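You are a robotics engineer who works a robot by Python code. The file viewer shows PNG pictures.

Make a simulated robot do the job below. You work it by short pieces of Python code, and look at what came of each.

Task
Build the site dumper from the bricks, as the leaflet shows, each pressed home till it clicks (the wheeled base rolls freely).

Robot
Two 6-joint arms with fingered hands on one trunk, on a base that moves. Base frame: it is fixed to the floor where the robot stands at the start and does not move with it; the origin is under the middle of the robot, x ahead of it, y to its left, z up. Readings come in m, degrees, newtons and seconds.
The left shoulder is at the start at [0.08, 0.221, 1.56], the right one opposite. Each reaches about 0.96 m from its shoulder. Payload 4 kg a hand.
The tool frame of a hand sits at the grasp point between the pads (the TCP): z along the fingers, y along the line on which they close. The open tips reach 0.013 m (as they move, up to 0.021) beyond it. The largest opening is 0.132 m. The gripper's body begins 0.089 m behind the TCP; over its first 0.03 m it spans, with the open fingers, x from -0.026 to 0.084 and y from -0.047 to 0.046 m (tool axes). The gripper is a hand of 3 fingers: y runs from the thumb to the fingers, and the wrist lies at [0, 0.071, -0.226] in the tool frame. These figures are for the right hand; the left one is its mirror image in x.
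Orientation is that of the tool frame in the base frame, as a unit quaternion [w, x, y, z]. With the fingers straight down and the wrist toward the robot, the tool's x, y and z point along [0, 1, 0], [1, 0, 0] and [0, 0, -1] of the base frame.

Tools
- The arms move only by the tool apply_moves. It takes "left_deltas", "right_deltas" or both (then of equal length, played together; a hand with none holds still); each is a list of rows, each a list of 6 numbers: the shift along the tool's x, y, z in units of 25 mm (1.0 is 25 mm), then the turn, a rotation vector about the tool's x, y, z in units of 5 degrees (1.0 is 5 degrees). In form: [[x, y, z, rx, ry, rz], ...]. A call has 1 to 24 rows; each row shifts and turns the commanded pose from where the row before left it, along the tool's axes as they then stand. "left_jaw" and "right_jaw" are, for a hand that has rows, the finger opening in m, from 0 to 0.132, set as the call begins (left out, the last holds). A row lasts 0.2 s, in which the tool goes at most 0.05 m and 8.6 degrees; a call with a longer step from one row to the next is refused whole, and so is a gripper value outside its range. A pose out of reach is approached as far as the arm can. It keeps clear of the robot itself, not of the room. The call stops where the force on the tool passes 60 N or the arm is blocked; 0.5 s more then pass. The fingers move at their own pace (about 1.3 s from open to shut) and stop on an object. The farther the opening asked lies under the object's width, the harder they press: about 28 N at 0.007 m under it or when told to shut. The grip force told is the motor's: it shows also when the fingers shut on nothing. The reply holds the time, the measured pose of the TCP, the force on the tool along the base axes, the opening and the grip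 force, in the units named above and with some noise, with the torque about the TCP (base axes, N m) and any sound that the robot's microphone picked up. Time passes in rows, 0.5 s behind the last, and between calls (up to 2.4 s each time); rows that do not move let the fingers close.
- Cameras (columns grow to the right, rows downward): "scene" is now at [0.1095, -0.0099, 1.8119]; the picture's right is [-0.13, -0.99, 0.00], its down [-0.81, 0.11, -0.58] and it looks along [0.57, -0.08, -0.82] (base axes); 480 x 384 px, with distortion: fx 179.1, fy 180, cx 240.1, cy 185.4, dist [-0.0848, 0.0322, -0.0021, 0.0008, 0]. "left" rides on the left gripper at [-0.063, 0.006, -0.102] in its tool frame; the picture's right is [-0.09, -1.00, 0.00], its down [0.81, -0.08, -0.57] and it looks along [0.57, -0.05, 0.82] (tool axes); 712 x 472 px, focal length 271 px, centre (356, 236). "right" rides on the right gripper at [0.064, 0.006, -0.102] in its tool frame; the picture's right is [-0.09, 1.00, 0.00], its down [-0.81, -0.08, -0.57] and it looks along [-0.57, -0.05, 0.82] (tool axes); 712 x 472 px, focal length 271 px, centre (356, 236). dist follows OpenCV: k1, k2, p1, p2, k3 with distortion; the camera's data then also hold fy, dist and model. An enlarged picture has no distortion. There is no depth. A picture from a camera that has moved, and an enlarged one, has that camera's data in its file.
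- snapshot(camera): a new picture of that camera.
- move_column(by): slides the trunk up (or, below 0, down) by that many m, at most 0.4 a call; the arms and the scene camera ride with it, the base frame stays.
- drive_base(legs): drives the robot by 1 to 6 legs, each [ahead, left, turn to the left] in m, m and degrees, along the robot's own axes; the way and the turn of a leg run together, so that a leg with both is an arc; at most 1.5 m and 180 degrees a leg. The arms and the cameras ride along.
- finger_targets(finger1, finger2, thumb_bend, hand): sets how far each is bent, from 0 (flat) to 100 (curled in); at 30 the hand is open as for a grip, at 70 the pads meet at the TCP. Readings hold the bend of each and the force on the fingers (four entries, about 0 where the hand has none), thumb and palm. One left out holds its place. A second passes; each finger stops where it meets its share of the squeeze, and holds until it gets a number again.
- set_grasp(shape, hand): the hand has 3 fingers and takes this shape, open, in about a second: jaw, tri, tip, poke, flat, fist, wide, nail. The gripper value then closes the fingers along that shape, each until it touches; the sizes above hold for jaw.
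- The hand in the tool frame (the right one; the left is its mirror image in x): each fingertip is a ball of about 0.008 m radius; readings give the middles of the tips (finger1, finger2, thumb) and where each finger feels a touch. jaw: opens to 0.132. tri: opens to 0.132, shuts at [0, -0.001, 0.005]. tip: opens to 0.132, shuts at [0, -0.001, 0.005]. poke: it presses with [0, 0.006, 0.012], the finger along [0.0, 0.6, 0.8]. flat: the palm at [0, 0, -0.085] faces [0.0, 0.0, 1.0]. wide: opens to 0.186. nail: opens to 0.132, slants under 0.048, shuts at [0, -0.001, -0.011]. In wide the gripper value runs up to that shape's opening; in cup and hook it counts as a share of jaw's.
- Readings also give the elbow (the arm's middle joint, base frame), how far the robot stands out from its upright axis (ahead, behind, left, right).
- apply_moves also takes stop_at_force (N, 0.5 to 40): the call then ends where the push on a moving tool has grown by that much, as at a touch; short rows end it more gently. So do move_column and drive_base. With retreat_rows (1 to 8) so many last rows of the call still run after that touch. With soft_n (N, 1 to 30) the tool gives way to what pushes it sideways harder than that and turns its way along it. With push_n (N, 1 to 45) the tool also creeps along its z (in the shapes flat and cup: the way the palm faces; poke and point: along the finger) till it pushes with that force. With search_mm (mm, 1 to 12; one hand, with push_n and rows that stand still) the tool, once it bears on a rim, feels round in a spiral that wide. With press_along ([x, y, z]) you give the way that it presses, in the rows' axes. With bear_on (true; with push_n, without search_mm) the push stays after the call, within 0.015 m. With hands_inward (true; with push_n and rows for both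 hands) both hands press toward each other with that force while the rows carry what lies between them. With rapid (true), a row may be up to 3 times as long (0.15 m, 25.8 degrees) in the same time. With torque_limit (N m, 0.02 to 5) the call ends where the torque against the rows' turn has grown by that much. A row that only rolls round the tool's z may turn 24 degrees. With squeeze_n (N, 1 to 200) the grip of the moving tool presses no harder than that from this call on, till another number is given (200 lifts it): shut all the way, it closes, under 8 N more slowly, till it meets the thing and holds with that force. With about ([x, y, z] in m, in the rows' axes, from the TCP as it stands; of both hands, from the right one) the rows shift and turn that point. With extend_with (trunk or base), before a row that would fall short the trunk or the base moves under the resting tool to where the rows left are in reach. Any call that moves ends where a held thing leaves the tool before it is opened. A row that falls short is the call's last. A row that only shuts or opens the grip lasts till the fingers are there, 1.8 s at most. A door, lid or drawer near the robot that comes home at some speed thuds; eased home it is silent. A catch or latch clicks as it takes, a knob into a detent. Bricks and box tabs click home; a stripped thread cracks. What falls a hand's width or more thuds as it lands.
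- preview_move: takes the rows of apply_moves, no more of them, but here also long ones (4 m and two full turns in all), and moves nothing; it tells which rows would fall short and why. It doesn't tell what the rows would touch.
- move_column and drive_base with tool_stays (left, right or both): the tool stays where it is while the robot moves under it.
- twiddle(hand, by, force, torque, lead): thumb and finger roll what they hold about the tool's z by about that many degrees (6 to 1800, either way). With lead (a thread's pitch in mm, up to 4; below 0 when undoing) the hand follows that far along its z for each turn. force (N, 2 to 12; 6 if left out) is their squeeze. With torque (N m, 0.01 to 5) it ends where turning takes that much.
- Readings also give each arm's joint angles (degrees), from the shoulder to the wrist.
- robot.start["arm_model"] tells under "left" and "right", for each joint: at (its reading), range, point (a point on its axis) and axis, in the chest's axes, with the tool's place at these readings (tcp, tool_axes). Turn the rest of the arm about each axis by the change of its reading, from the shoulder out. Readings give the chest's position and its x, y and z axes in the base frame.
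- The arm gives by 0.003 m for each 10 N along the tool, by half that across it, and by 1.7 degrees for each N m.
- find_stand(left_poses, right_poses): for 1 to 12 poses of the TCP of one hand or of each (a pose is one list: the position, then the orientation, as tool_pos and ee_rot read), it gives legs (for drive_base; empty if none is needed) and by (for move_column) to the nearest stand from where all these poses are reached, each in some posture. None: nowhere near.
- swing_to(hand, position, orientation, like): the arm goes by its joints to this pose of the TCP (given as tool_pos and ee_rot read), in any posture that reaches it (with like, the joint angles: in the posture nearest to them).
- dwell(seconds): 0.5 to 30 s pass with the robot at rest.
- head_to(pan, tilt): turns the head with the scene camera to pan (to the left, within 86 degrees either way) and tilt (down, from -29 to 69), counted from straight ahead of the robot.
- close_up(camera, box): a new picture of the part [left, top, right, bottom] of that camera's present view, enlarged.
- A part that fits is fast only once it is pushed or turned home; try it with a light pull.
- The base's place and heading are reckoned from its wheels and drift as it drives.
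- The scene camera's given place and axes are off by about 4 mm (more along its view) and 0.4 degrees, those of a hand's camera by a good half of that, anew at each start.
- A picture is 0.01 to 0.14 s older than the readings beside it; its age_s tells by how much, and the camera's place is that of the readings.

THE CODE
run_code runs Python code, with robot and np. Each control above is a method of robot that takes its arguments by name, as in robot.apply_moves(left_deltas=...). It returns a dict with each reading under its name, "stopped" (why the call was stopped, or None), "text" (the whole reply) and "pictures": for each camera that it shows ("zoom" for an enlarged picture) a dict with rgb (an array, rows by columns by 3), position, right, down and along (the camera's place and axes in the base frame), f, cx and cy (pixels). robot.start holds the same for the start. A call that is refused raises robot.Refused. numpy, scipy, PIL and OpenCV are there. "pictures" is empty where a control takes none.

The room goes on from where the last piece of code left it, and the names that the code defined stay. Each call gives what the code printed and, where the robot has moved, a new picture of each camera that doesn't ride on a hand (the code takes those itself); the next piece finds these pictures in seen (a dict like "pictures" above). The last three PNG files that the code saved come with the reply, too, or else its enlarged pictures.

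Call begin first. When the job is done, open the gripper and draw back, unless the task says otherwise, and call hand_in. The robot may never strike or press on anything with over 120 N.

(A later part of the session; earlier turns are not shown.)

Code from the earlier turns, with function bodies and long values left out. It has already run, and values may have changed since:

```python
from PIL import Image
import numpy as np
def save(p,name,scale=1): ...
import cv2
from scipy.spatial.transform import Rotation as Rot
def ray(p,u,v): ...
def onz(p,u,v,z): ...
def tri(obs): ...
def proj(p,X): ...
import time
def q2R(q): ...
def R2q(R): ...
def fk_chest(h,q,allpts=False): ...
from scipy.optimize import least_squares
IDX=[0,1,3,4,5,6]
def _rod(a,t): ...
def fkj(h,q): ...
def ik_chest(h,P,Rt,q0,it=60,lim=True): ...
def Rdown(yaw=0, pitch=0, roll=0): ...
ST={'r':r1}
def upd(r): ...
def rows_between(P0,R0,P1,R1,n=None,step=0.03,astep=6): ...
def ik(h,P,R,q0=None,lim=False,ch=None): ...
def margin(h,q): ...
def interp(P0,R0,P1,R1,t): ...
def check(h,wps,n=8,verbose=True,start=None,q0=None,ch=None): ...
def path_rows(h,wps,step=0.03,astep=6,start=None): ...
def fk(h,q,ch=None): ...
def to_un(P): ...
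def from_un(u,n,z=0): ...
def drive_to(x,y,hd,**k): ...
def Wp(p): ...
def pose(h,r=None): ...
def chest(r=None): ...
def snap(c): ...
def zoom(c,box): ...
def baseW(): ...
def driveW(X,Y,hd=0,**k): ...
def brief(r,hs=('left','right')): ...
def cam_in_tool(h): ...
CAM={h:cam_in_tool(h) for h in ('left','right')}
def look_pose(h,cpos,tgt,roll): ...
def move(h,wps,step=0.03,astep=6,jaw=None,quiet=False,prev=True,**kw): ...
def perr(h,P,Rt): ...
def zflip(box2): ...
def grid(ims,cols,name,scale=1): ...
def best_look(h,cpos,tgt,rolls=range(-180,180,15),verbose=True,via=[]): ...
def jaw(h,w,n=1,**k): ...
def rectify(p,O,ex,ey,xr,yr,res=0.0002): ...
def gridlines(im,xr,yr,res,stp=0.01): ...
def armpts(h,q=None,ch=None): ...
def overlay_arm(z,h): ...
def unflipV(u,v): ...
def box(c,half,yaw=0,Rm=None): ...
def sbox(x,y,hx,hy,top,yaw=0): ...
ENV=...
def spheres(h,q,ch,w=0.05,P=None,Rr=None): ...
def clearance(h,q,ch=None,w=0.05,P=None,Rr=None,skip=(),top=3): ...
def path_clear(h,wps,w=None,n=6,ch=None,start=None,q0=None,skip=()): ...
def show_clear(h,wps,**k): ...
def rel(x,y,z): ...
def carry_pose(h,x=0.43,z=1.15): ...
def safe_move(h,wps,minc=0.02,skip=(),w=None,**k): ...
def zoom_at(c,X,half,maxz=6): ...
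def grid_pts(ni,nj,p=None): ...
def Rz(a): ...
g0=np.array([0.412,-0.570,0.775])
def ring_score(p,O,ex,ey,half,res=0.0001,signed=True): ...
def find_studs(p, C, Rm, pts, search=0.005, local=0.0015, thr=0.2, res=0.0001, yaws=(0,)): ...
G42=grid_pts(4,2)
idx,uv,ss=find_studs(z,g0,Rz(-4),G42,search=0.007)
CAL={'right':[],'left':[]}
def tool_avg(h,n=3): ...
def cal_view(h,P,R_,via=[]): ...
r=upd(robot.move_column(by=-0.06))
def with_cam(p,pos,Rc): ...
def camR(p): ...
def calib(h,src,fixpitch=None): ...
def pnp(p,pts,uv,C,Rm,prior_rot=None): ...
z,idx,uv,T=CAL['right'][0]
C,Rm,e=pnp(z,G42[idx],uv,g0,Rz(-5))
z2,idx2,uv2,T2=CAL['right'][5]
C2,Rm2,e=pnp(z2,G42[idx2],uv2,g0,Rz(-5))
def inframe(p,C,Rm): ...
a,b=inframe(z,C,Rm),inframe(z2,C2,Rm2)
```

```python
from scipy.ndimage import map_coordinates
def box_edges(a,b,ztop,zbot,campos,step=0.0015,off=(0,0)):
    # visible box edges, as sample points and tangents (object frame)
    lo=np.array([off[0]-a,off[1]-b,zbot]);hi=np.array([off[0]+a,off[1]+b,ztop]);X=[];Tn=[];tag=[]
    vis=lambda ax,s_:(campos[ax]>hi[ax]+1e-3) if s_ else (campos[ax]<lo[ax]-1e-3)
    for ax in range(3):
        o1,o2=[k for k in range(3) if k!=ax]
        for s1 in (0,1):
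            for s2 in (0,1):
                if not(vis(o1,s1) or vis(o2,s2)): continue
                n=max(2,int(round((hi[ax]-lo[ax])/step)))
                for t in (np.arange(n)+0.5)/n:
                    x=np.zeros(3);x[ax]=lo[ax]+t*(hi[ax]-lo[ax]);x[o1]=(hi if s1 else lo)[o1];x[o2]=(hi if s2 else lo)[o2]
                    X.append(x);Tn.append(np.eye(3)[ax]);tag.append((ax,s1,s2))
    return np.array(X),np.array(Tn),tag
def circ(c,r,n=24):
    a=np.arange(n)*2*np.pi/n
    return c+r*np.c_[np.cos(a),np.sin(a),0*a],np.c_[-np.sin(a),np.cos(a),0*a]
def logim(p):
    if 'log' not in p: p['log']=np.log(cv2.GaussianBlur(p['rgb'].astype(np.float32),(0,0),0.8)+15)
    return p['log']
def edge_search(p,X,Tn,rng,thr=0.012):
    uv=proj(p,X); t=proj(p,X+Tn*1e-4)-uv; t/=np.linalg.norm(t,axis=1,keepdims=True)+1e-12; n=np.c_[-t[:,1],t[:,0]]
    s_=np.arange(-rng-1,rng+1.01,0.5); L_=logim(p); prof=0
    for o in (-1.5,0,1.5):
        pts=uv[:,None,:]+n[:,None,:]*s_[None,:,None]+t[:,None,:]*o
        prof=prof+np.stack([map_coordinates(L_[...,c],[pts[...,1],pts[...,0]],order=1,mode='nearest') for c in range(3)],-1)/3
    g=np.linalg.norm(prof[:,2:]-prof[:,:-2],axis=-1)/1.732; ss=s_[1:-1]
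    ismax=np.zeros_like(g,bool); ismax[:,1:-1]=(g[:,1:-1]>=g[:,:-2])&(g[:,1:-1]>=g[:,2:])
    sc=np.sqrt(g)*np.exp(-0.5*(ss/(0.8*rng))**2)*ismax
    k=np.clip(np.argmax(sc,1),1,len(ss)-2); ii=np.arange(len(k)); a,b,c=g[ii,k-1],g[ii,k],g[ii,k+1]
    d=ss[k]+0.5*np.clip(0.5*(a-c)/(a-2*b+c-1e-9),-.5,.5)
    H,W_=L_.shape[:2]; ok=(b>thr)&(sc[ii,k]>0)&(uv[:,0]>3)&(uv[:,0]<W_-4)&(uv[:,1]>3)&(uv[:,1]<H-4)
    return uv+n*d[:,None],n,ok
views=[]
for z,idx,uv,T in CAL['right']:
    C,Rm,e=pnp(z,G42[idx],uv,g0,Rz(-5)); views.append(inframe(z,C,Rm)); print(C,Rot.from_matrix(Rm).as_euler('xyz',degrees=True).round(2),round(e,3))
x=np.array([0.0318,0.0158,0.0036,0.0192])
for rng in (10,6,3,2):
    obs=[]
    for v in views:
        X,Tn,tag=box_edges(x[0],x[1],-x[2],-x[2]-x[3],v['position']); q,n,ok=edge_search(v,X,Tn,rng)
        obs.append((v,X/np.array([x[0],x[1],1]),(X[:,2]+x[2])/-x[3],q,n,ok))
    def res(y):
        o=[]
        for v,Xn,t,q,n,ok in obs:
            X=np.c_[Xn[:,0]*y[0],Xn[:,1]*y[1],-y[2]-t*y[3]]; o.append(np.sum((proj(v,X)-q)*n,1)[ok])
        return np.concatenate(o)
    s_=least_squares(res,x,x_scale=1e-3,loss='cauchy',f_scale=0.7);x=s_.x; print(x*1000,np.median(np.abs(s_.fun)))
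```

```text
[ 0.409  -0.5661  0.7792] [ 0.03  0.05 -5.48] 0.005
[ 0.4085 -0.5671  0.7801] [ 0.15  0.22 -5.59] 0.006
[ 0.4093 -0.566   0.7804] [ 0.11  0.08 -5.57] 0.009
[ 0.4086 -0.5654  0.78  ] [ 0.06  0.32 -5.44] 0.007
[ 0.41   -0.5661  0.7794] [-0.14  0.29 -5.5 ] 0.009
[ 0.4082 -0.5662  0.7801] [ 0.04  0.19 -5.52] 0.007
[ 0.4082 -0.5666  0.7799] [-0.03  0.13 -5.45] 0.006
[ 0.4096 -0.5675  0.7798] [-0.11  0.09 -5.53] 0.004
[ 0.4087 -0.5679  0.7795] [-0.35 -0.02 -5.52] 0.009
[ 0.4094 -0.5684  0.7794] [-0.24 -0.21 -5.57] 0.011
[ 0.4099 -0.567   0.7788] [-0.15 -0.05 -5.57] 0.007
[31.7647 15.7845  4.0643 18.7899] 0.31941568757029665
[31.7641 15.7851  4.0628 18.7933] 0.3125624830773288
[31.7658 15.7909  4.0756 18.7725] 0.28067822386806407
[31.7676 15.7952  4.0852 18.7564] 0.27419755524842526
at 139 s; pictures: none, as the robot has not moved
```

```python
ZT=0.7565;HS=0.004;HB=0.0192;HP=0.0064
ENV['table']=box([0.57,-0.5,ZT-0.05],[0.295,1.2,0.05])
SEEDS=[np.array([0,20,0,60,a,-80,b],float) for a,b in ((0,0),(30,90),(-30,-90),(0,160),(0,-160))]
def ik_all(h,P,R_,ch):
    sols=[]
    for s0 in SEEDS:
        q,e=ik(h,P,R_,s0,ch=ch)
        if e>1e-3 or q[3]<0: continue
        for k in (4,6): q[k]=(q[k]+180)%360-180
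        if q[5]>0: q[4]=(q[4]+360)%360-180;q[5]=-q[5];q[6]=(q[6]+360)%360-180
        return q
    return None
def plan(h,P,Rs,w,Xs,Ys,Zs,lift=0.12,skip=(),top=6):
    out=[]
    for name,R_ in Rs.items():
        for X in Xs:
            for Y in Ys:
                for Z_ in Zs:
                    ch=(np.array([X,Y,Z_]),np.eye(3)); q=ik_all(h,np.array(P),R_,ch)
                    if q is None: continue
                    m=min(margin(h,q),q[3]-18)
                    if m<2: continue
                    q2,e=ik(h,np.array(P)+[0,0,lift],R_,q,ch=ch); m=min(m,margin(h,q2))
                    if m<2 or e>1e-3: continue
                    c=clearance(h,q,ch,w,skip=skip,top=2)
                    out.append((min(c[0][0],0.04)*1000+min(m,15),name,(X,Y,Z_),round(m),c,q.round(0).tolist()))
    out.sort(key=lambda a:-a[0])
    for o in out[:top]: print(h,o[1:])
    return out
safe_move('right',[([0.38,-0.62,0.98],Rdown(20,20)),([0.40,-0.72,1.0],Rdown(-60,20,20)),carry_pose('right',z=1.09)])
t0=time.time()
for h in ('left','right'):
    sy=0.22 if h=='right' else -0.22
    plan(h,[0.716,-0.589,0.785],{'0':Rdown(1),'180':Rdown(181)},0.085,(0.1,0.15,0.2),[-0.589+sy+d for d in (-0.3,-0.2,-0.1,0,0.1,0.2,0.3)],(1.45,1.5,1.55))
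print(time.time()-t0)
```

```text
UNSAFE right
   ((0.064, 'jib2', 'tip'), -16, 0, [-23.0, 3.0, 0.0, 109.0, 1.0, -131.0, 4.0])
   ((0.134, 'jib2', 'tip'), -14, 0, [-4.0, -8.0, 0.0, 121.0, 27.0, -102.0, 69.0])
   ((0.158, 'jib2', 'tip'), 9, 0, [17.0, -17.0, 0.0, 138.0, 48.0, -97.0, 77.0])
Traceback (most recent call last):
  File "code35", line 31, in <module>
    safe_move('right',[([0.38,-0.62,0.98],Rdown(20,20)),([0.40,-0.72,1.0],Rdown(-60,20,20)),carry_pose('right',z=1.09)])
    ~~~~~~~~~^^^^^^^^^^^^^^^^^^^^^^^^^^^^^^^^^^^^^^^^^^^^^^^^^^^^^^^^^^^^^^^^^^^^^^^^^^^^^^^^^^^^^^^^^^^^^^^^^^^^^^^^^^^
  File "code27", line 8, in safe_move
    print('UNSAFE',h); [print('  ',x) for x in res]; raise RuntimeError('unsafe')
                                                     ^^^^^^^^^^^^^^^^^^^^^^^^^^^^
RuntimeError: unsafe
at 139 s; pictures: none, as the robot has not moved
```

```python
def jpath(h,P,R_,start=None,q0=None,ch=None):
    ch=ch or chest(); P0,R0=start or pose(h)
    qa,e=ik(h,P0,R0,q0,ch=ch); qb=ik_all(h,np.array(P),R_,ch)
    if qb is None or margin(h,qb)<1: raise RuntimeError('goal unreachable %s'%qb)
    n=max(2,int(np.abs(qb-qa).max()/5)+1); dense=[fk(h,qa+(qb-qa)*t,ch) for t in np.linspace(0,1,4*n+1)]
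    wps=[];Pl,Rl=P0,R0
    for k,(p_,r_) in enumerate(dense[1:-1]):
        pn,rn=dense[k+2]
        if np.linalg.norm(pn-Pl)>0.029 or np.degrees(Rot.from_matrix(Rl.T@rn).magnitude())>5.9: wps.append((p_,r_));Pl,Rl=p_,r_
    wps.append((np.array(P,float),R_)); return wps
def jmove(h,P,R_,minc=0.03,skip=(),**k):
    wps=jpath(h,P,R_); res=path_clear(h,wps,n=1,skip=skip)
    worst=min(res,key=lambda a:a[0][0]); zmin=min(w[0][2] for w in wps)
    if worst[0][0]<minc or zmin<min(pose(h)[0][2],P[2])-0.03:
        print('UNSAFE',worst,zmin); raise RuntimeError('unsafe')
    return move(h,wps,**k)
jmove('right',*carry_pose('right',z=1.09))
t0=time.time()
for h in ('left','right'):
    sy=0.22 if h=='right' else -0.22
    plan(h,[0.716,-0.589,0.785],{'0':Rdown(1),'180':Rdown(181)},0.085,(0.1,0.15,0.2),[-0.589+sy+d for d in (-0.3,-0.2,-0.1,0,0.1,0.2,0.3)],(1.45,1.5,1.55))
print(time.time()-t0)
```

```text
t=147.9 stop=None
 right P=[ 0.3694 -0.7734  1.0864] F=[0.2 0.1 0.7] M=[ 0.02 -0.01  0.02] w=0.1319 g=0.1 q=[17.4, -18.2, 0.0, 138.4, 48.8, -97.0, 76.0]
left ('180', (0.1, -1.009, 1.45), 16, [(0.042, 'gb1', 'finger'), (0.048, 'cw2', 'tip')], [23.0, 24.0, 0.0, 54.0, 21.0, -41.0, 147.0])
left ('180', (0.1, -1.009, 1.5), 16, [(0.042, 'gb1', 'finger'), (0.048, 'cw2', 'tip')], [23.0, 30.0, 0.0, 34.0, 29.0, -29.0, 137.0])
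left ('180', (0.1, -0.609, 1.45), 19, [(0.042, 'gb1', 'finger'), (0.048, 'cw2', 'tip')], [-23.0, 24.0, 0.0, 53.0, -23.0, -42.0, -143.0])
left ('180', (0.1, -0.609, 1.5), 15, [(0.042, 'gb1', 'finger'), (0.048, 'cw2', 'tip')], [-23.0, 30.0, 0.0, 33.0, -32.0, -30.0, -133.0])
left ('180', (0.15, -1.109, 1.45), 30, [(0.042, 'gb1', 'finger'), (0.048, 'cw2', 'tip')], [35.0, 25.0, 0.0, 52.0, 30.0, -46.0, 130.0])
left ('180', (0.15, -1.009, 1.45), 18, [(0.042, 'gb1', 'finger'), (0.048, 'cw2', 'tip')], [25.0, 15.0, 0.0, 67.0, 21.0, -46.0, 146.0])
right ('180', (0.1, -0.569, 1.45), 17, [(0.042, 'gb1', 'finger'), (0.048, 'cw2', 'tip')], [-23.0, 24.0, 0.0, 53.0, -21.0, -41.0, -146.0])
right ('180', (0.1, -0.569, 1.5), 16, [(0.042, 'gb1', 'finger'), (0.048, 'cw2', 'tip')], [-23.0, 30.0, 0.0, 34.0, -29.0, -29.0, -136.0])
right ('180', (0.1, -0.16899999999999998, 1.45), 19, [(0.042, 'gb1', 'finger'), (0.048, 'cw2', 'tip')], [23.0, 24.0, 0.0, 53.0, 23.0, -42.0, 144.0])
right ('180', (0.1, -0.16899999999999998, 1.5), 15, [(0.042, 'gb1', 'finger'), (0.048, 'cw2', 'tip')], [23.0, 30.0, 0.0, 33.0, 31.0, -30.0, 133.0])
right ('180', (0.15, -0.669, 1.45), 30, [(0.042, 'gb1', 'finger'), (0.048, 'cw2', 'tip')], [-36.0, 25.0, 0.0, 52.0, -30.0, -46.0, -130.0])
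right ('180', (0.15, -0.569, 1.45), 18, [(0.042, 'gb1', 'finger'), (0.048, 'cw2', 'tip')], [-25.0, 15.0, 0.0, 67.0, -21.0, -46.0, -146.0])
50.04912328720093
at 148 s; pictures: scene
```

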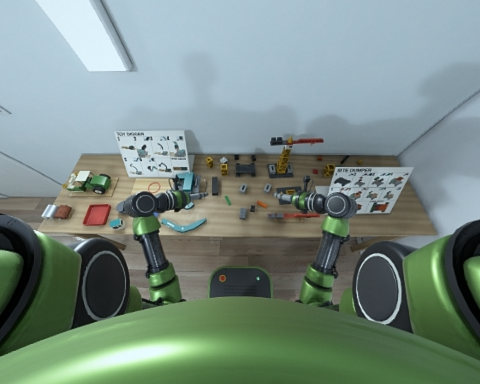

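```python
def drive_safe(X,Y,minc=0.03):
    c,C=chest(); b=baseW()
    for t in np.linspace(0,1,12):
        ch=(c+np.array([X-b[0],Y-b[1],0])*t,C)
        for h in ('left','right'):
            cl=clearance(h,ST['r'][h+'_joint angles'],ch,ST['r'][h+'_grip_width'])[0]
            if cl[0]<minc: print('UNSAFE drive',h,t,cl); raise RuntimeError('unsafe')
    return driveW(X,Y,b[2] if abs(b[2])<1.0 else 0)
def ypr(Rm): return Rot.from_matrix(Rm).as_euler('xyz',degrees=True).round(2)
def draw_pts(p,uv,col=(255,0,0),im=None,r=2):
    im=p['rgb'].copy() if im is None else im
    for u,v in uv:
        if abs(u)<5000 and abs(v)<5000: cv2.circle(im,(int(round(u*16)),int(round(v*16))),int(r*16),col,-1,cv2.LINE_AA,4)
    return im
G84=grid_pts(8,4)
drive_safe(0.13,-0.60)
jmove('right',np.array([0.62,-0.58,0.98]),Rdown(90,0,-15))
jmove('right',np.array([0.716,-0.589,0.88]),Rdown(181),jaw=0.10)
b0=np.array([0.713,-0.587,0.793])
z=zoom_at('right',b0,0.075); idx,uv,ss=find_studs(z,b0,Rz(-89),G84,search=0.007); print(len(idx),ss.round(2))
C,Rm,e=pnp(z,G84[idx],uv,b0,Rz(-89)); print(C,ypr(Rm),e)
Image.fromarray(draw_pts(z,uv)).resize((1424,944)).save('a.png')
```

```text
base [0.544, -0.2894, 49.4] un [0.6015 0.1323] None
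baseW [ 0.1322 -0.6018 -0.2   ]
Traceback (most recent call last):
  File "code37", line 18, in <module>
    jmove('right',np.array([0.62,-0.58,0.98]),Rdown(90,0,-15))
    ~~~~~^^^^^^^^^^^^^^^^^^^^^^^^^^^^^^^^^^^^^^^^^^^^^^^^^^^^^
  File "code36", line 13, in jmove
    wps=jpath(h,P,R_); res=path_clear(h,wps,n=1,skip=skip)
  File "code36", line 5, in jpath
    if qb is None or margin(h,qb)<1: raise RuntimeError('goal unreachable %s'%qb)
                                     ^^^^^^^^^^^^^^^^^^^^^^^^^^^^^^^^^^^^^^^^^^^^
RuntimeError: goal unreachable [ -41.6487   14.9423    0.       89.7869  -43.5269 -117.1218  -59.4995]
at 150 s; pictures: scene
```

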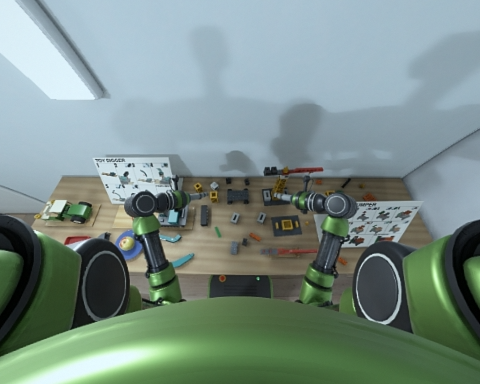

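```python
jmove('right',np.array([0.58,-0.66,0.94]),Rdown(90))
jmove('right',np.array([0.716,-0.589,0.88]),Rdown(181),jaw=0.10)
b0=np.array([0.713,-0.587,0.793])
z=zoom_at('right',b0,0.075); idx,uv,ss=find_studs(z,b0,Rz(-89),G84,search=0.007); print(len(idx),ss.round(2))
C,Rm,e=pnp(z,G84[idx],uv,b0,Rz(-89)); print(C,ypr(Rm),e)
Image.fromarray(draw_pts(z,uv)).resize((1424,944)).save('a.png')
```

```text
Traceback (most recent call last):
  File "code38", line 2, in <module>
    jmove('right',np.array([0.58,-0.66,0.94]),Rdown(90))
    ~~~~~^^^^^^^^^^^^^^^^^^^^^^^^^^^^^^^^^^^^^^^^^^^^^^^
  File "code36", line 13, in jmove
    wps=jpath(h,P,R_); res=path_clear(h,wps,n=1,skip=skip)
  File "code36", line 5, in jpath
    if qb is None or margin(h,qb)<1: raise RuntimeError('goal unreachable %s'%qb)
                                     ^^^^^^^^^^^^^^^^^^^^^^^^^^^^^^^^^^^^^^^^^^^^
RuntimeError: goal unreachable [ -32.224     9.2633    0.       91.9673  -38.5263 -118.9243  -71.9372]
at 150 s; pictures: none, as the robot has not moved
```

```python
rng_=np.random.default_rng(0)
def other_gap(h,q,ch,w):
    o='left' if h=='right' else 'right'
    A,_=spheres(h,q,ch,w);B,_=spheres(o,ST['r'][o+'_joint angles'],ch,ST['r'][o+'_grip_width'])
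    return float((np.linalg.norm(A[:,None,:3]-B[None,:,:3],axis=2)-A[:,None,3]-B[None,:,3]).min())
def seg_ok(h,qa,qb,ch,w,minc,zmin,skip):
    n=max(2,int(np.abs(qb-qa).max()/4)+1)
    for t in np.linspace(0,1,n+1)[1:]:
        q=qa+(qb-qa)*t; P,_=fk(h,q,ch)
        if P[2]<zmin or P[0]<ch[0][0]+0.2: return False
        if clearance(h,q,ch,w,skip=skip)[0][0]<minc or other_gap(h,q,ch,w)<0.03: return False
    return True
def jplan(h,P,R_,minc=0.04,skip=(),w=None):
    ch=chest(); P0,R0=pose(h); w=w or max(ST['r'][h+'_grip_width'],0.02)
    qa,e=ik(h,P0,R0,ch=ch); qb=ik_all(h,np.array(P),R_,ch)
    if qb is None or margin(h,qb)<1: raise RuntimeError('goal unreachable %s'%qb)
    mc=min(minc,clearance(h,qa,ch,w,skip=skip)[0][0]-0.003,clearance(h,qb,ch,w,skip=skip)[0][0]-0.003)
    if mc<0.012: raise RuntimeError('end too close %s %s'%(clearance(h,qa,ch,w,skip=skip),clearance(h,qb,ch,w,skip=skip)))
    zmin=min(P0[2],P[2])-0.012; route=None
    if seg_ok(h,qa,qb,ch,w,mc,zmin,skip): route=[qa,qb]
    else:
        for k in range(300):
            qm=qa+(qb-qa)*rng_.uniform(0.25,0.75); qm[IDX]+=rng_.normal(0,1,6)*np.array([8,8,10,12,10,15])*(0.5+k/100)
            if margin(h,qm)<4 or qm[3]<15 or qm[5]>-10: continue
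            if seg_ok(h,qa,qm,ch,w,mc,zmin,skip) and seg_ok(h,qm,qb,ch,w,mc,zmin,skip): route=[qa,qm,qb];break
    if route is None: raise RuntimeError('no route')
    dense=[]
    for a,b in zip(route[:-1],route[1:]):
        n=max(2,int(np.abs(b-a).max()/1.2)+1); dense+=[fk(h,a+(b-a)*t,ch) for t in np.linspace(0,1,n+1)[1:]]
    wps=[];Pl,Rl=P0,R0
    for k,(p_,r_) in enumerate(dense[:-1]):
        pn,rn=dense[k+1]
        if np.linalg.norm(pn-Pl)>0.029 or np.degrees(Rot.from_matrix(Rl.T@rn).magnitude())>5.9: wps.append((p_,r_));Pl,Rl=p_,r_
    wps.append((np.array(P,float),R_)); return wps,len(route),mc
def jmove(h,P,R_,minc=0.04,skip=(),**k):
    wps,n,mc=jplan(h,P,R_,minc,skip); return move(h,wps,**k)
jmove('right',np.array([0.716,-0.589,0.88]),Rdown(181),jaw=0.10)
b0=np.array([0.713,-0.587,0.793])
z=zoom_at('right',b0,0.075); idx,uv,ss=find_studs(z,b0,Rz(-89),G84,search=0.007); print(len(idx),ss.round(2))
C,Rm,e=pnp(z,G84[idx],uv,b0,Rz(-89)); print(C,ypr(Rm),e)
Image.fromarray(draw_pts(z,uv)).resize((1424,944)).save('a.png')
```

```text
t=162.5 stop=None
 right P=[ 0.7145 -0.5858  0.8809] F=[-0.2  0.1  0. ] M=[-0.02  0.01  0.  ] w=0.1001 g=0.0 q=[-28.6, 17.8, 0.0, 70.6, -21.7, -53.5, -145.0]
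32 [0.84 0.8  0.73 0.75 0.83 0.78 0.78 0.79 0.81 0.81 0.78 0.79 0.83 0.81 0.8  0.8  0.83 0.83 0.81 0.8  0.84 0.82 0.81 0.83 0.8  0.83 0.78 0.82 0.79 0.78 0.72
 0.74]
[ 0.7108 -0.5838  0.7931] [  0.27   0.17 -88.31] 0.03305579829286291
at 163 s; pictures: scene, a.png
```

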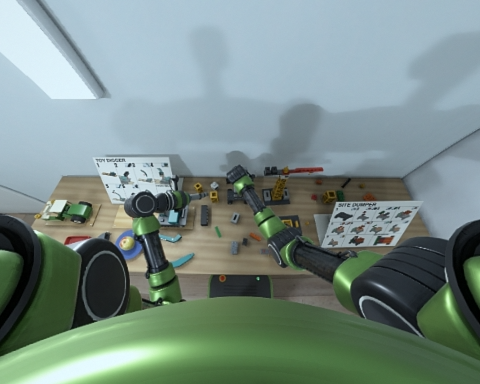

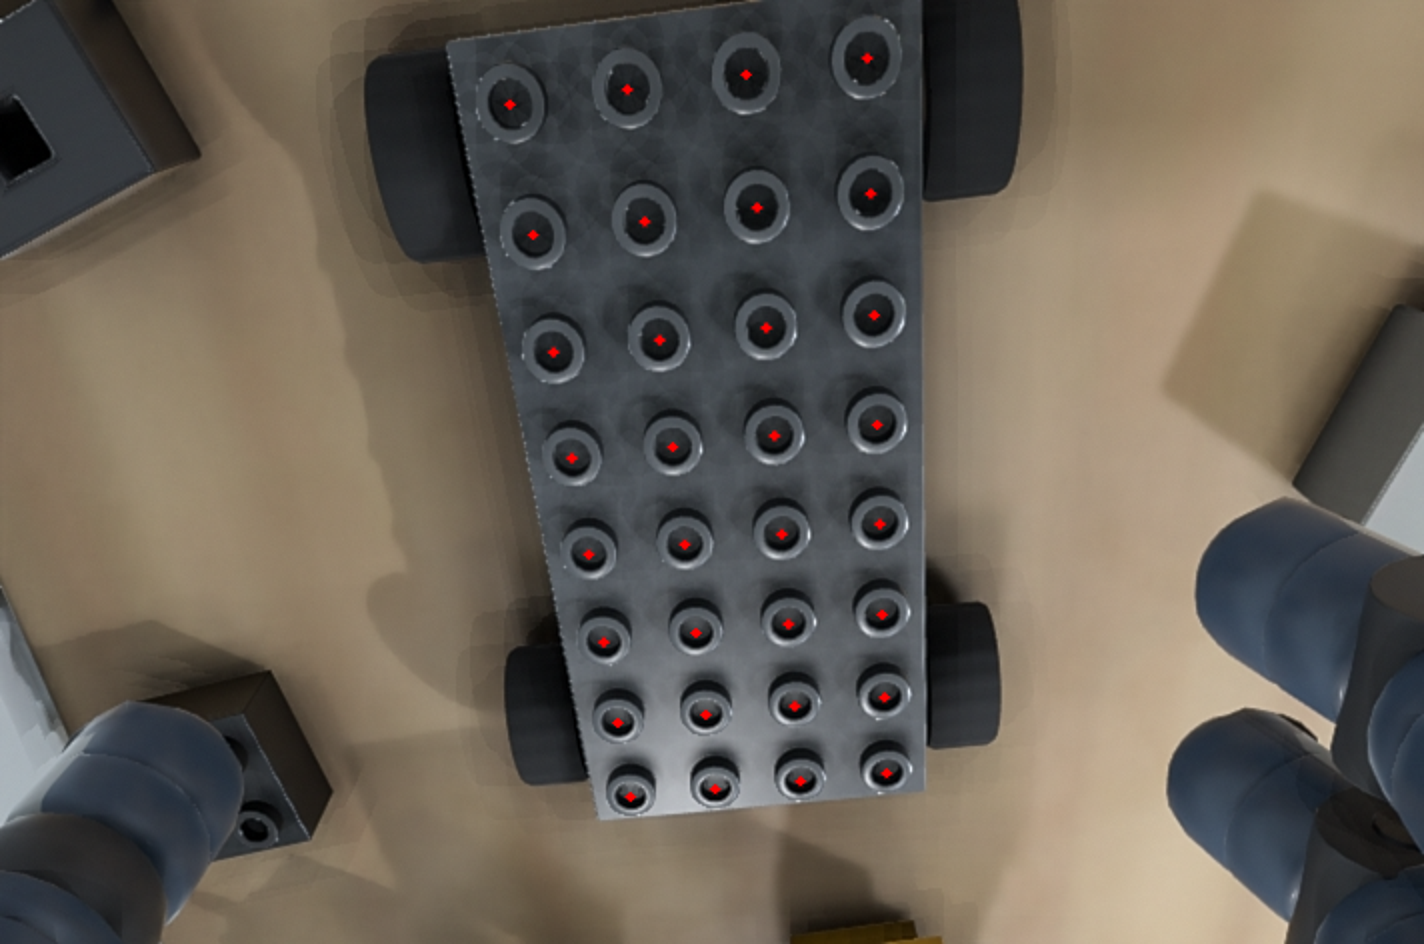

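```python
BC,BR=C,Rm
def nudge(h,dP=(0,0,0),drot=(0,0,0),n=1,hold=1,about=None,**k):
    P,R_=pose(h); dP=np.array(dP,float); R1=Rot.from_rotvec(np.radians(drot)).as_matrix()@R_
    rows=rows_between(P,R_,P+dP,R1,n=n)+[[0]*6]*hold
    return upd(robot.apply_moves(**{h+'_deltas':rows},**k))
def base_meas(h,C,Rm):
    z=zoom_at(h,C,0.075); idx,uv,ss=find_studs(z,C,Rm,G84,search=0.004); C2,R2,e=pnp(z,G84[idx],uv,C,Rm)
    return z,C2,R2
prev=None
for d in [(0,0,0),(0,0,0),(0.0005,0,0),(0.0005,0,0),(-0.0005,0,0),(-0.0005,0,0),(0,0.0005,0),(0,0.0005,0),(0,-0.001,0),(0,0,-0.002),(0,0,-0.005),(0,0,-0.005)]:
    nudge('right',d); z,C2,R2=base_meas('right',BC,BR)
    cp=BR@R2.T@(z['position']-C2); cr=BR@R2.T@camR(z); tcp=cp+cr@CAM['right'][1].T@(-CAM['right'][0])
    cur=np.r_[pose('right')[0],z['position'],tcp]*1000
    if prev is not None: print(np.array(d)*1000,'read',(cur-prev)[:3].round(2),'camread',(cur-prev)[3:6].round(2),'true',(cur-prev)[6:].round(2))
    prev=cur
```

```text
[0 0 0] read [-0.08 -0.06 -0.1 ] camread [-0.08 -0.06 -0.1 ] true [-0.16  0.01 -0.02]
[0.5 0.  0. ] read [0.08 0.06 0.  ] camread [0. 0. 0.] true [0.03 0.04 0.01]
[0.5 0.  0. ] read [ 0.66 -0.62 -0.1 ] camread [ 0.04 -0.36  0.3 ] true [-0.05 -0.36  0.25]
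[-0.5  0.   0. ] read [-2.15 -1.17 -0.4 ] camread [-0.13  0.15 -0.7 ] true [-0.15 -0.04 -0.5 ]
[-0.5  0.   0. ] read [0.36 0.96 0.1 ] camread [-0.49 -0.81 -1.2 ] true [-0.82 -0.2  -0.01]
[0.  0.5 0. ] read [0.51 0.17 0.6 ] camread [ 0.91 -0.14  0.2 ] true [ 0.44  0.2  -0.56]
[0.  0.5 0. ] read [0.15 0.13 0.1 ] camread [0.15 0.13 0.1 ] true [0.2 0.2 0.2]
[ 0. -1.  0.] read [0. 0. 0.] camread [0. 0. 0.] true [-0.07  0.03  0.05]
[ 0.  0. -2.] read [ 0.   0.  -1.8] camread [-0.05  1.14 -1.8 ] true [ 0.04 -0.07 -1.34]
[ 0.  0. -5.] read [ 1.11 -1.15 -5.4 ] camread [-0.32 -0.4  -4.7 ] true [ 0.7  -0.41 -4.64]
[ 0.  0. -5.] read [-0.82  0.35 -4.4 ] camread [ 0.65 -0.76 -4.  ] true [-0.11  0.51 -4.73]
at 169 s; pictures: scene, 250_zoom.png, 253_zoom.png, 256_zoom.png
```

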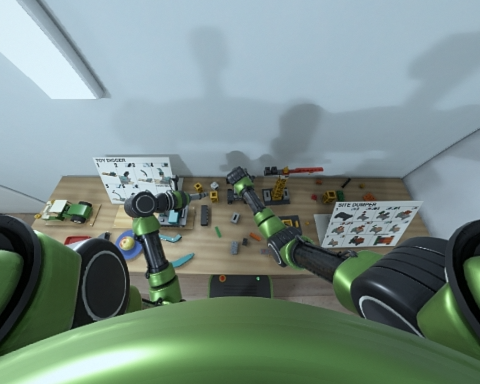

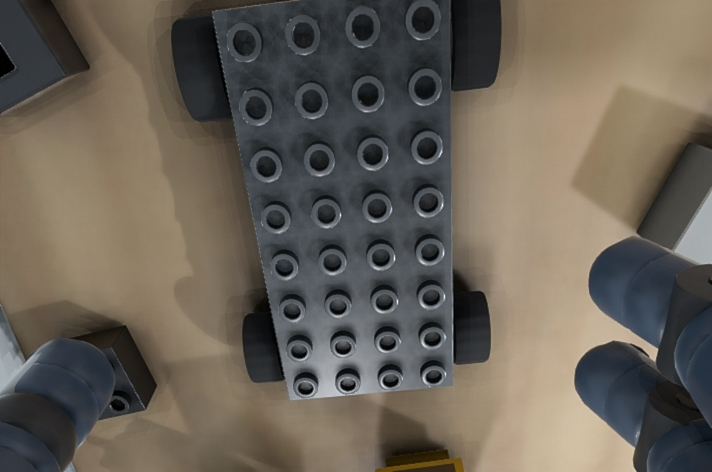

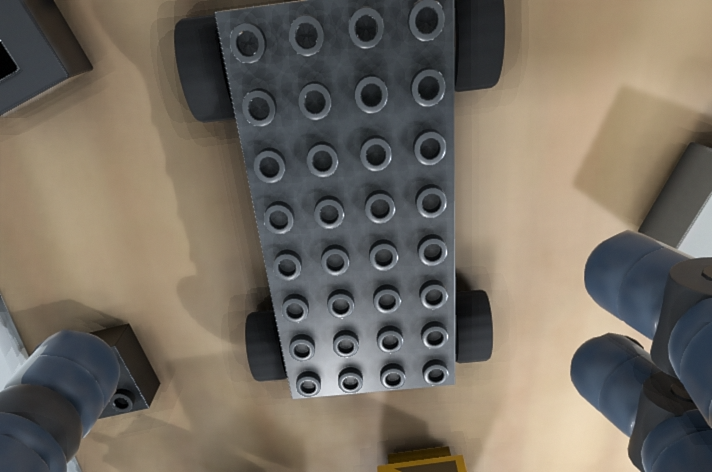

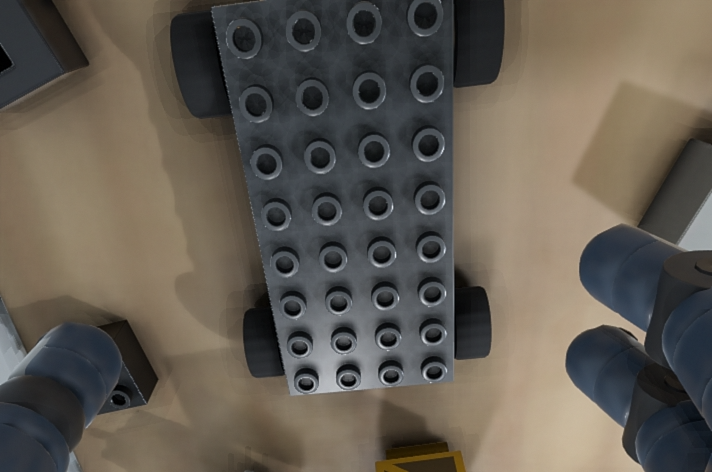

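```python
EST={'left':None,'right':None}
def reset_est(h=None):
    for k in ([h] if h else ['left','right']): EST[k]=None
def cpose(h):
    if EST[h] is None: P,R_=pose(h); EST[h]=[P,R_,1.0]
    return EST[h][0].copy(),EST[h][1].copy()
def apply_rows(P,R_,rows):
    for r in rows:
        P=P+R_@(np.array(r[:3])*0.025); R_=R_@Rot.from_rotvec(np.radians(np.array(r[3:],float)*5)).as_matrix()
    return P,R_
def act(h,rows,jaw=None,**kw):
    P,R_=cpose(h); k=dict(kw); k[h+'_deltas']=rows
    if jaw is not None:k[h+'_jaw']=float(jaw)
    r=upd(robot.apply_moves(**k)); P,R_=apply_rows(P,R_,rows); Pm,Rm_=pose(h)
    if r['stopped'] or 'out of reach' in r['text'] or 'push_n' in kw or 'soft_n' in kw or np.linalg.norm(P-Pm)>0.005: EST[h]=[Pm,Rm_,1.0]
    elif np.linalg.norm(P-EST[h][0])>0.002 and np.linalg.norm(r[h+'_contact_force'])<3:
        n=min(EST[h][2]+1,4); g=1/n
        EST[h]=[P+(Pm-P)*g,R_@Rot.from_rotvec(Rot.from_matrix(R_.T@Rm_).as_rotvec()*g).as_matrix(),n]
    else: EST[h]=[P,R_,EST[h][2]]
    return r
def move(h,wps,step=0.03,astep=6,jaw=None,quiet=False,prev=True,hold=0,**kw):
    rows=path_rows(h,wps,step,astep,start=cpose(h))+[[0]*6]*hold
    for i in range(0,len(rows),24):
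        ch=rows[i:i+24]
        if prev:
            pv=robot.preview_move(**{h+'_deltas':ch})
            if 'every row is in reach' not in pv['text']:
                print('PREVIEW FAIL',pv['text']); raise RuntimeError('preview')
        r=act(h,ch,jaw=jaw,**kw)
        if r['stopped'] or 'out of reach' in r['text']:
            brief(r,(h,)); return r
    if not quiet: brief(r,(h,))
    return r
def nudge(h,dP=(0,0,0),drot=(0,0,0),n=None,hold=1,step=0.01,**k):
    P,R_=cpose(h); dP=np.array(dP,float); R1=Rot.from_rotvec(np.radians(drot)).as_matrix()@R_
    return act(h,rows_between(P,R_,P+dP,R1,n=n,step=step,astep=4)+[[0]*6]*hold,**k)
def jaw(h,w,n=1,**k): return act(h,[[0]*6]*n,jaw=w,**k)
_driveW=driveW
def driveW(*a,**k):
    r=_driveW(*a,**k); reset_est(); return r
def column(by):
    r=upd(robot.move_column(by=float(by))); reset_est(); print('chest',chest()[0],r['stopped']); return r
def fing(h):
    r=ST['r']; print('   tips',r[h+'_fingertips'],'ff',r[h+'_finger forces'],{k:v for k,v in r.items() if k.startswith(h) and 'touch' in k})
yb=ypr(BR)[2]+90
Rg=Rdown(180+yb)
move('right',[([BC[0],BC[1],0.83],Rg)],jaw=0.088)
z,BC,BR=base_meas('right',BC,BR); print(BC,ypr(BR))
r=safe_move('right',[([BC[0],BC[1],0.7875],Rg)],step=0.008,stop_at_force=5)
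save(snap('right'),'a.png',1.5)
```

```text
t=170.2 stop=None
 right P=[ 0.7101 -0.5843  0.8299] F=[-0.2  0.2 -0.4] M=[ 0.   -0.04 -0.02] w=0.0864 g=0.1 q=[-29.0, 19.2, 0.0, 59.8, -24.4, -44.7, -141.0]
[ 0.7105 -0.5841  0.7922] [  0.13   0.18 -88.36]
t=172.5 stop=None
 right P=[ 0.7095 -0.5842  0.7879] F=[0.2 0.1 0.2] M=[-0.03  0.01 -0.02] w=0.0880 g=0.1 q=[-28.8, 23.3, 0.0, 45.9, -29.6, -35.8, -134.2]
at 172 s; pictures: scene, a.png
```

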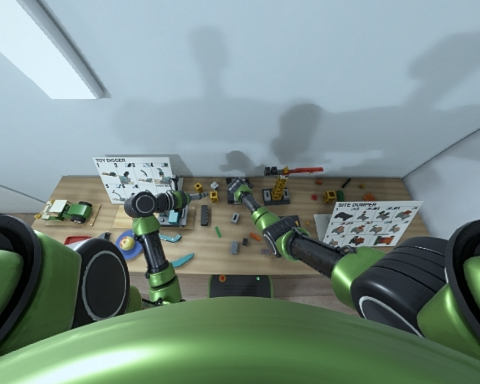

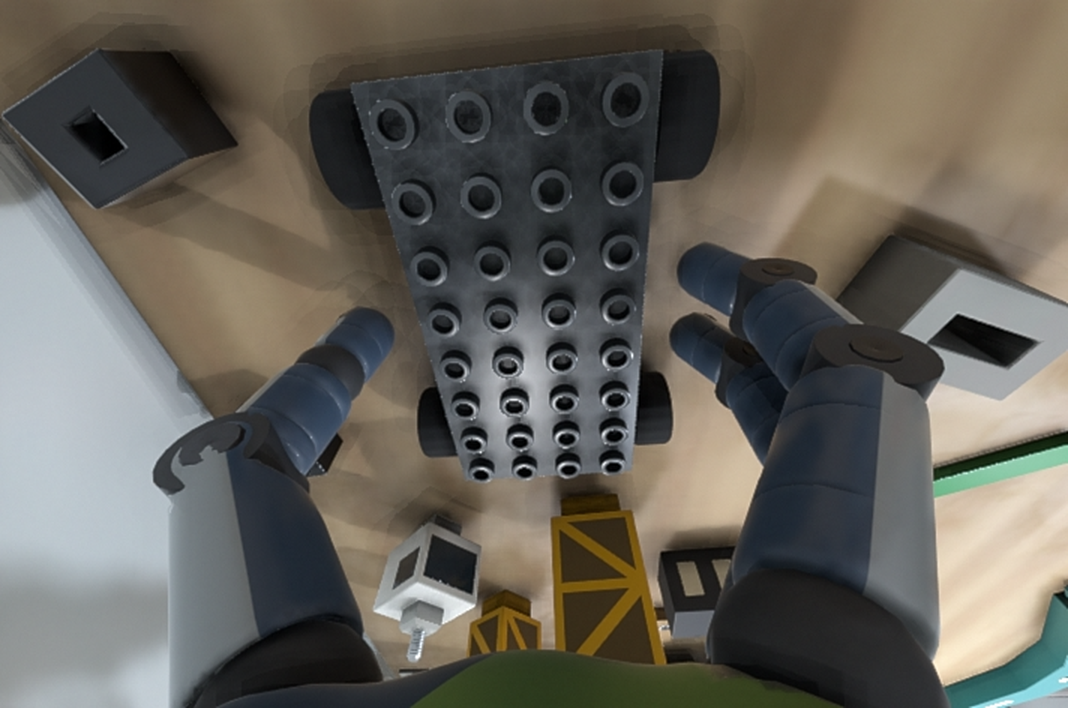

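```python
r=jaw('right',0.0,n=2,squeeze_n=15); brief(r,('right',)); fing('right')
r=nudge('right',(0,0,0.02),step=0.006); brief(r,('right',)); fing('right')
z,C2,R2=base_meas('right',BC+[0,0,0.02],BR); P,R_=pose('right'); print(C2,ypr(R2),R_.T@(C2-P))
save(snap('right'),'a.png',1.5)
```

```text
t=174.3 stop=None
 right P=[ 0.7094 -0.5837  0.7878] F=[ 1.  -0.4 -0.4] M=[-0.02 -0.01  0.  ] w=0.0585 g=15.1 q=[-28.9, 23.4, 0.0, 45.8, -29.7, -35.8, -134.1]
   tips [[0.0122, 0.0374, 0.0055], [-0.0121, 0.037, 0.0048], [0.0, -0.0378, 0.0047]] ff [7.1, 7.2, 0.0, 0.0, 14.2, 0.0] {'right_touch': [[0.0121, 0.032, 0.0048], [-0.0104, 0.032, 0.0053], [0.0006, -0.0323, 0.0033]]}
t=175.6 stop=None
 right P=[ 0.7133 -0.5838  0.8067] F=[ 0.3  0.1 -0.4] M=[ 0.03 -0.03  0.04] w=0.0583 g=15.6 q=[-28.8, 21.5, 0.0, 52.2, -26.8, -39.8, -137.8]
   tips [[0.0122, 0.0374, 0.0055], [-0.0121, 0.037, 0.0048], [0.0, -0.0378, 0.0047]] ff [7.4, 7.5, 0.0, 0.1, 14.9, 0.0] {'right_touch': [[0.012, 0.0321, 0.0049], [-0.0111, 0.0312, 0.0049], [-0.0002, -0.0321, 0.0034]]}
[ 0.7138 -0.5847  0.8117] [  0.49   0.2  -88.31] [ 0.0009 -0.0005 -0.005 ]
at 176 s; pictures: scene, a.png
```

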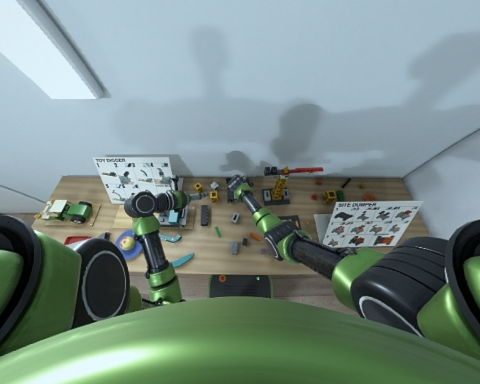

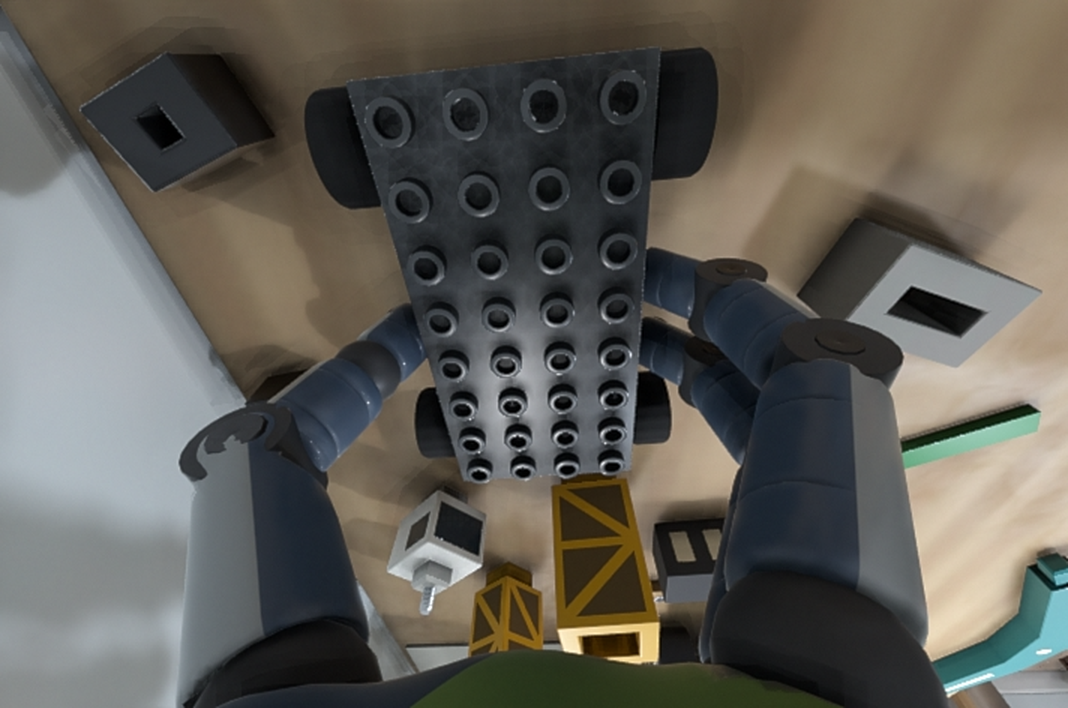

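```python
Rg=cpose('right')[1]
safe_move('right',[([0.712,-0.584,0.90],Rg),([0.597,-0.584,0.90],Rdown(180))],step=0.02)
drive_safe(-0.08,-0.40); brief(ST['r'])
safe_move('right',[([0.385,-0.385,0.84],Rdown(180))],step=0.02)
save(snap('right'),'a.png',1.5); save(snap('left'),'b.png',1.5)
```

```text
t=178.3 stop=None
 right P=[ 0.597  -0.5861  0.8994] F=[ 0.7 -0.4 -0.7] M=[-0.01  0.02  0.02] w=0.0582 g=15.6 q=[-37.0, 1.9, 0.0, 94.3, -25.0, -64.3, -139.1]
base [0.2471, -0.3254, 49.6] un [ 0.3989 -0.0875] None
baseW [-0.0877 -0.3991  0.    ]
t=181.2 stop=None
 left P=[ 0.3472 -0.1779  1.0905] F=[ 0.5 -0.5 -0.4] M=[ 0.02  0.02 -0.02] w=0.1306 g=0.1 q=[17.6, -18.4, 0.0, 139.4, 48.6, -97.4, 76.9]
 right P=[ 0.3834 -0.382   0.8992] F=[ 0.3  0.3 -0.8] M=[ 0.02  0.01 -0.01] w=0.0582 g=15.0 q=[-37.1, 1.9, 0.0, 94.1, -25.4, -64.6, -138.6]
t=182.3 stop=None
 right P=[ 0.3836 -0.3836  0.8386] F=[-0.4 -0.3 -0.8] M=[ 0.02  0.02 -0.02] w=0.0582 g=15.0 q=[-36.7, 2.7, 0.0, 83.3, -27.7, -55.4, -133.9]
at 182 s; pictures: scene, a.png, b.png
```

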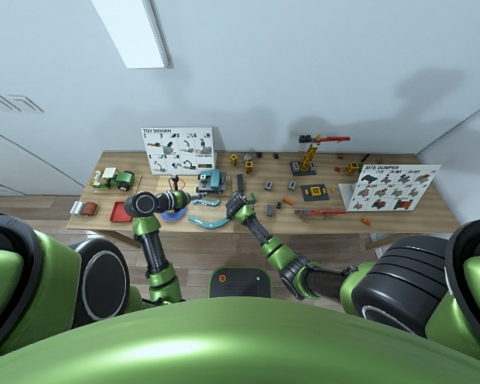

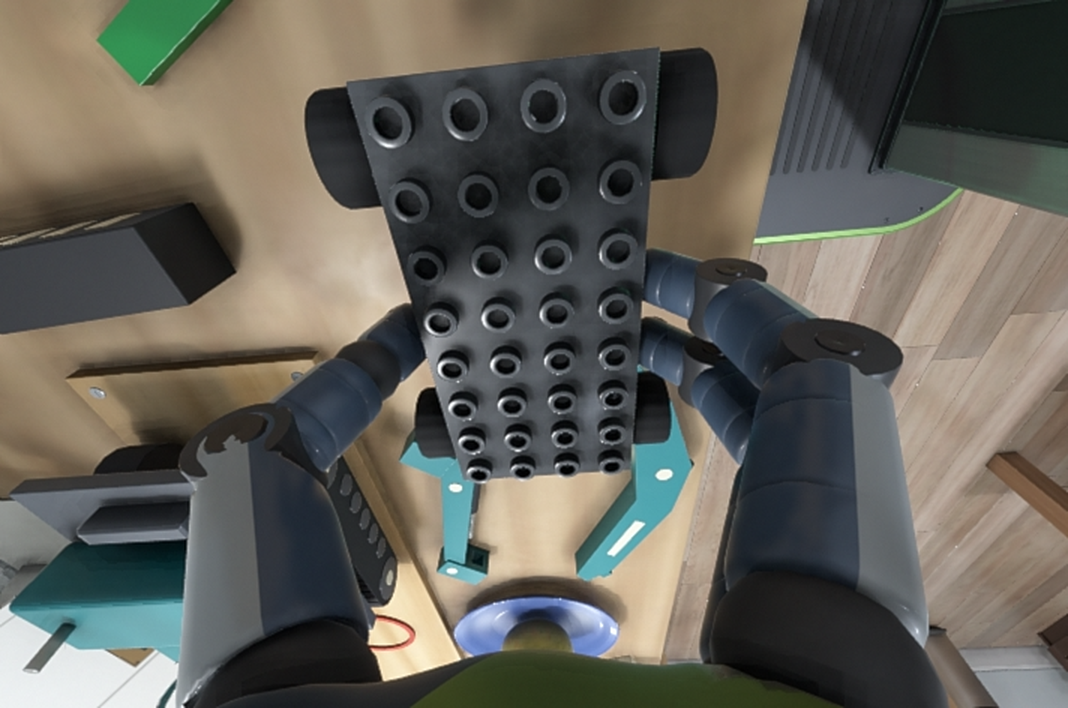

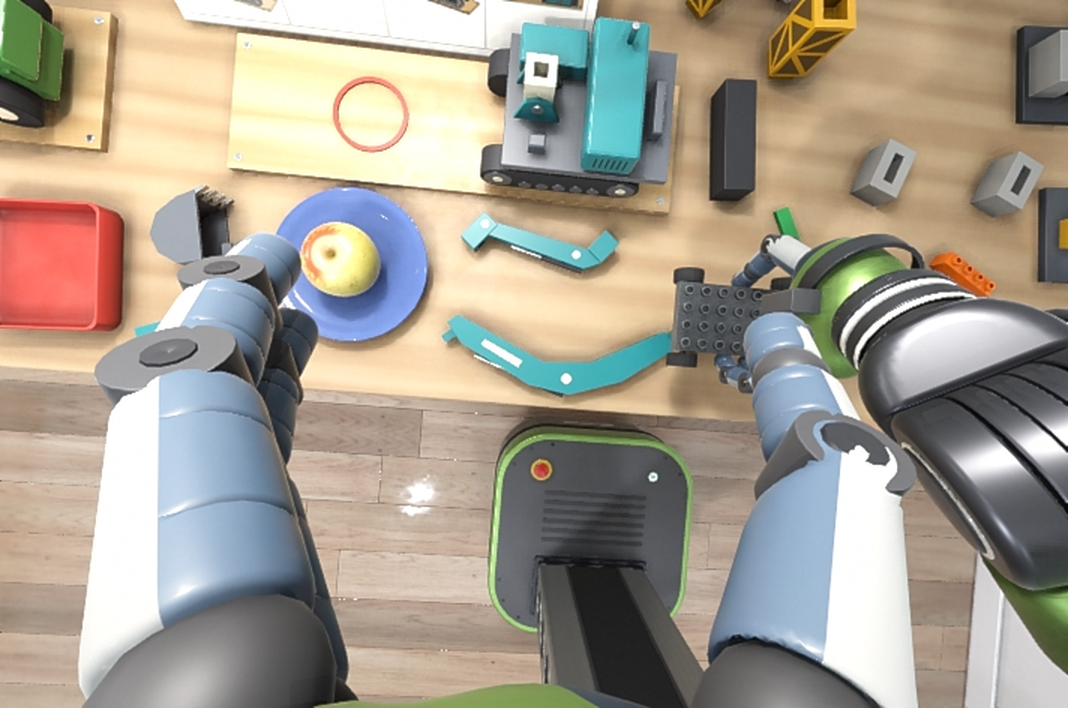

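```python
pl=snap('left'); ps=zoom('scene',[180,180,290,240]); save(ps,'a.png',2)
for nm,(u,v) in dict(boomL=(448,330),boomMid=(565,392),boomR=(668,335),stickL=(465,235),stickR=(615,240),boardBR=(670,212),barB=(733,198),edge=(700,418)).items(): print(nm,onz(pl,u/1.5,v/1.5,0.765))
```

```text
boomL [ 0.3585 -0.1016  0.765 ]
boomMid [ 0.3008 -0.2346  0.765 ]
boomR [ 0.3731 -0.3451  0.765 ]
stickL [ 0.463  -0.1118  0.765 ]
stickR [ 0.4732 -0.2767  0.765 ]
boardBR [ 0.5102 -0.3361  0.765 ]
barB [ 0.533  -0.4068  0.765 ]
edge [ 0.283  -0.3893  0.765 ]
at 182 s; pictures: a.png
```

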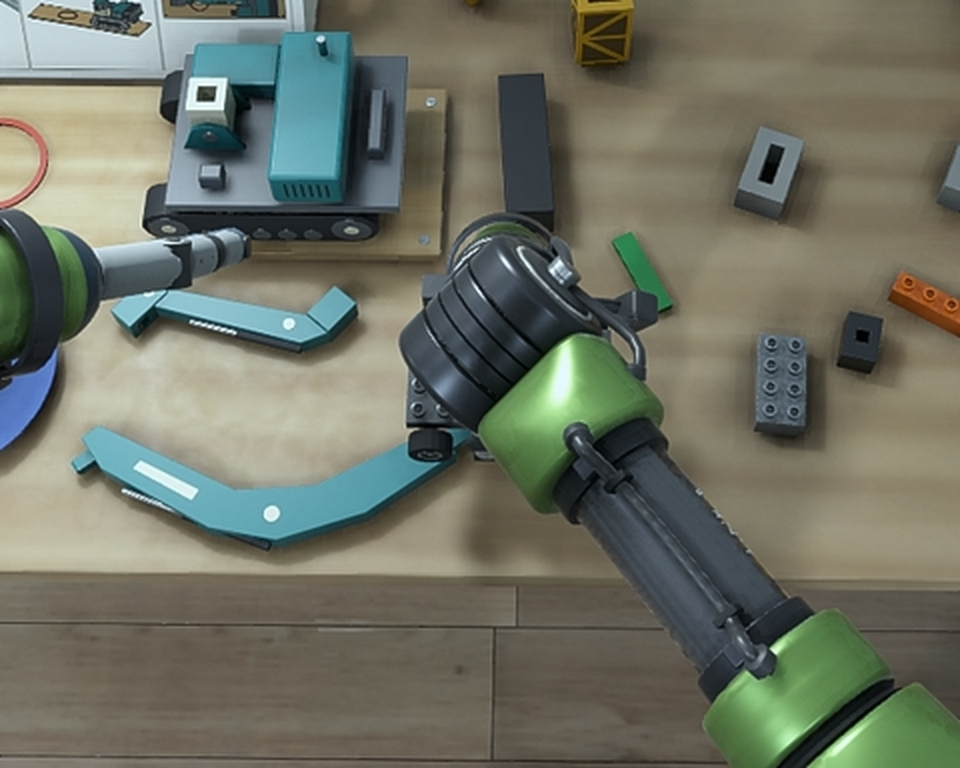

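```python
safe_move('right',[([0.365,-0.468,0.83],Rdown(180))],step=0.02)
pl=snap('left'); ps=zoom('scene',[200,185,290,240]); save(ps,'a.png',2)
pr=snap('right'); save(pr,'b.png',1.5)
pl=zoom('left',[400,150,660,300]); save(pl,'c.png',1.5)
```

```text
t=183.9 stop=None
 right P=[ 0.3639 -0.4685  0.8303] F=[ 0.4  0.2 -1.1] M=[-0.04 -0.01 -0.06] w=0.0582 g=14.8 q=[-26.9, -6.4, 0.0, 91.7, -22.0, -50.6, -144.6]
at 184 s; pictures: scene, a.png, b.png, c.png
```

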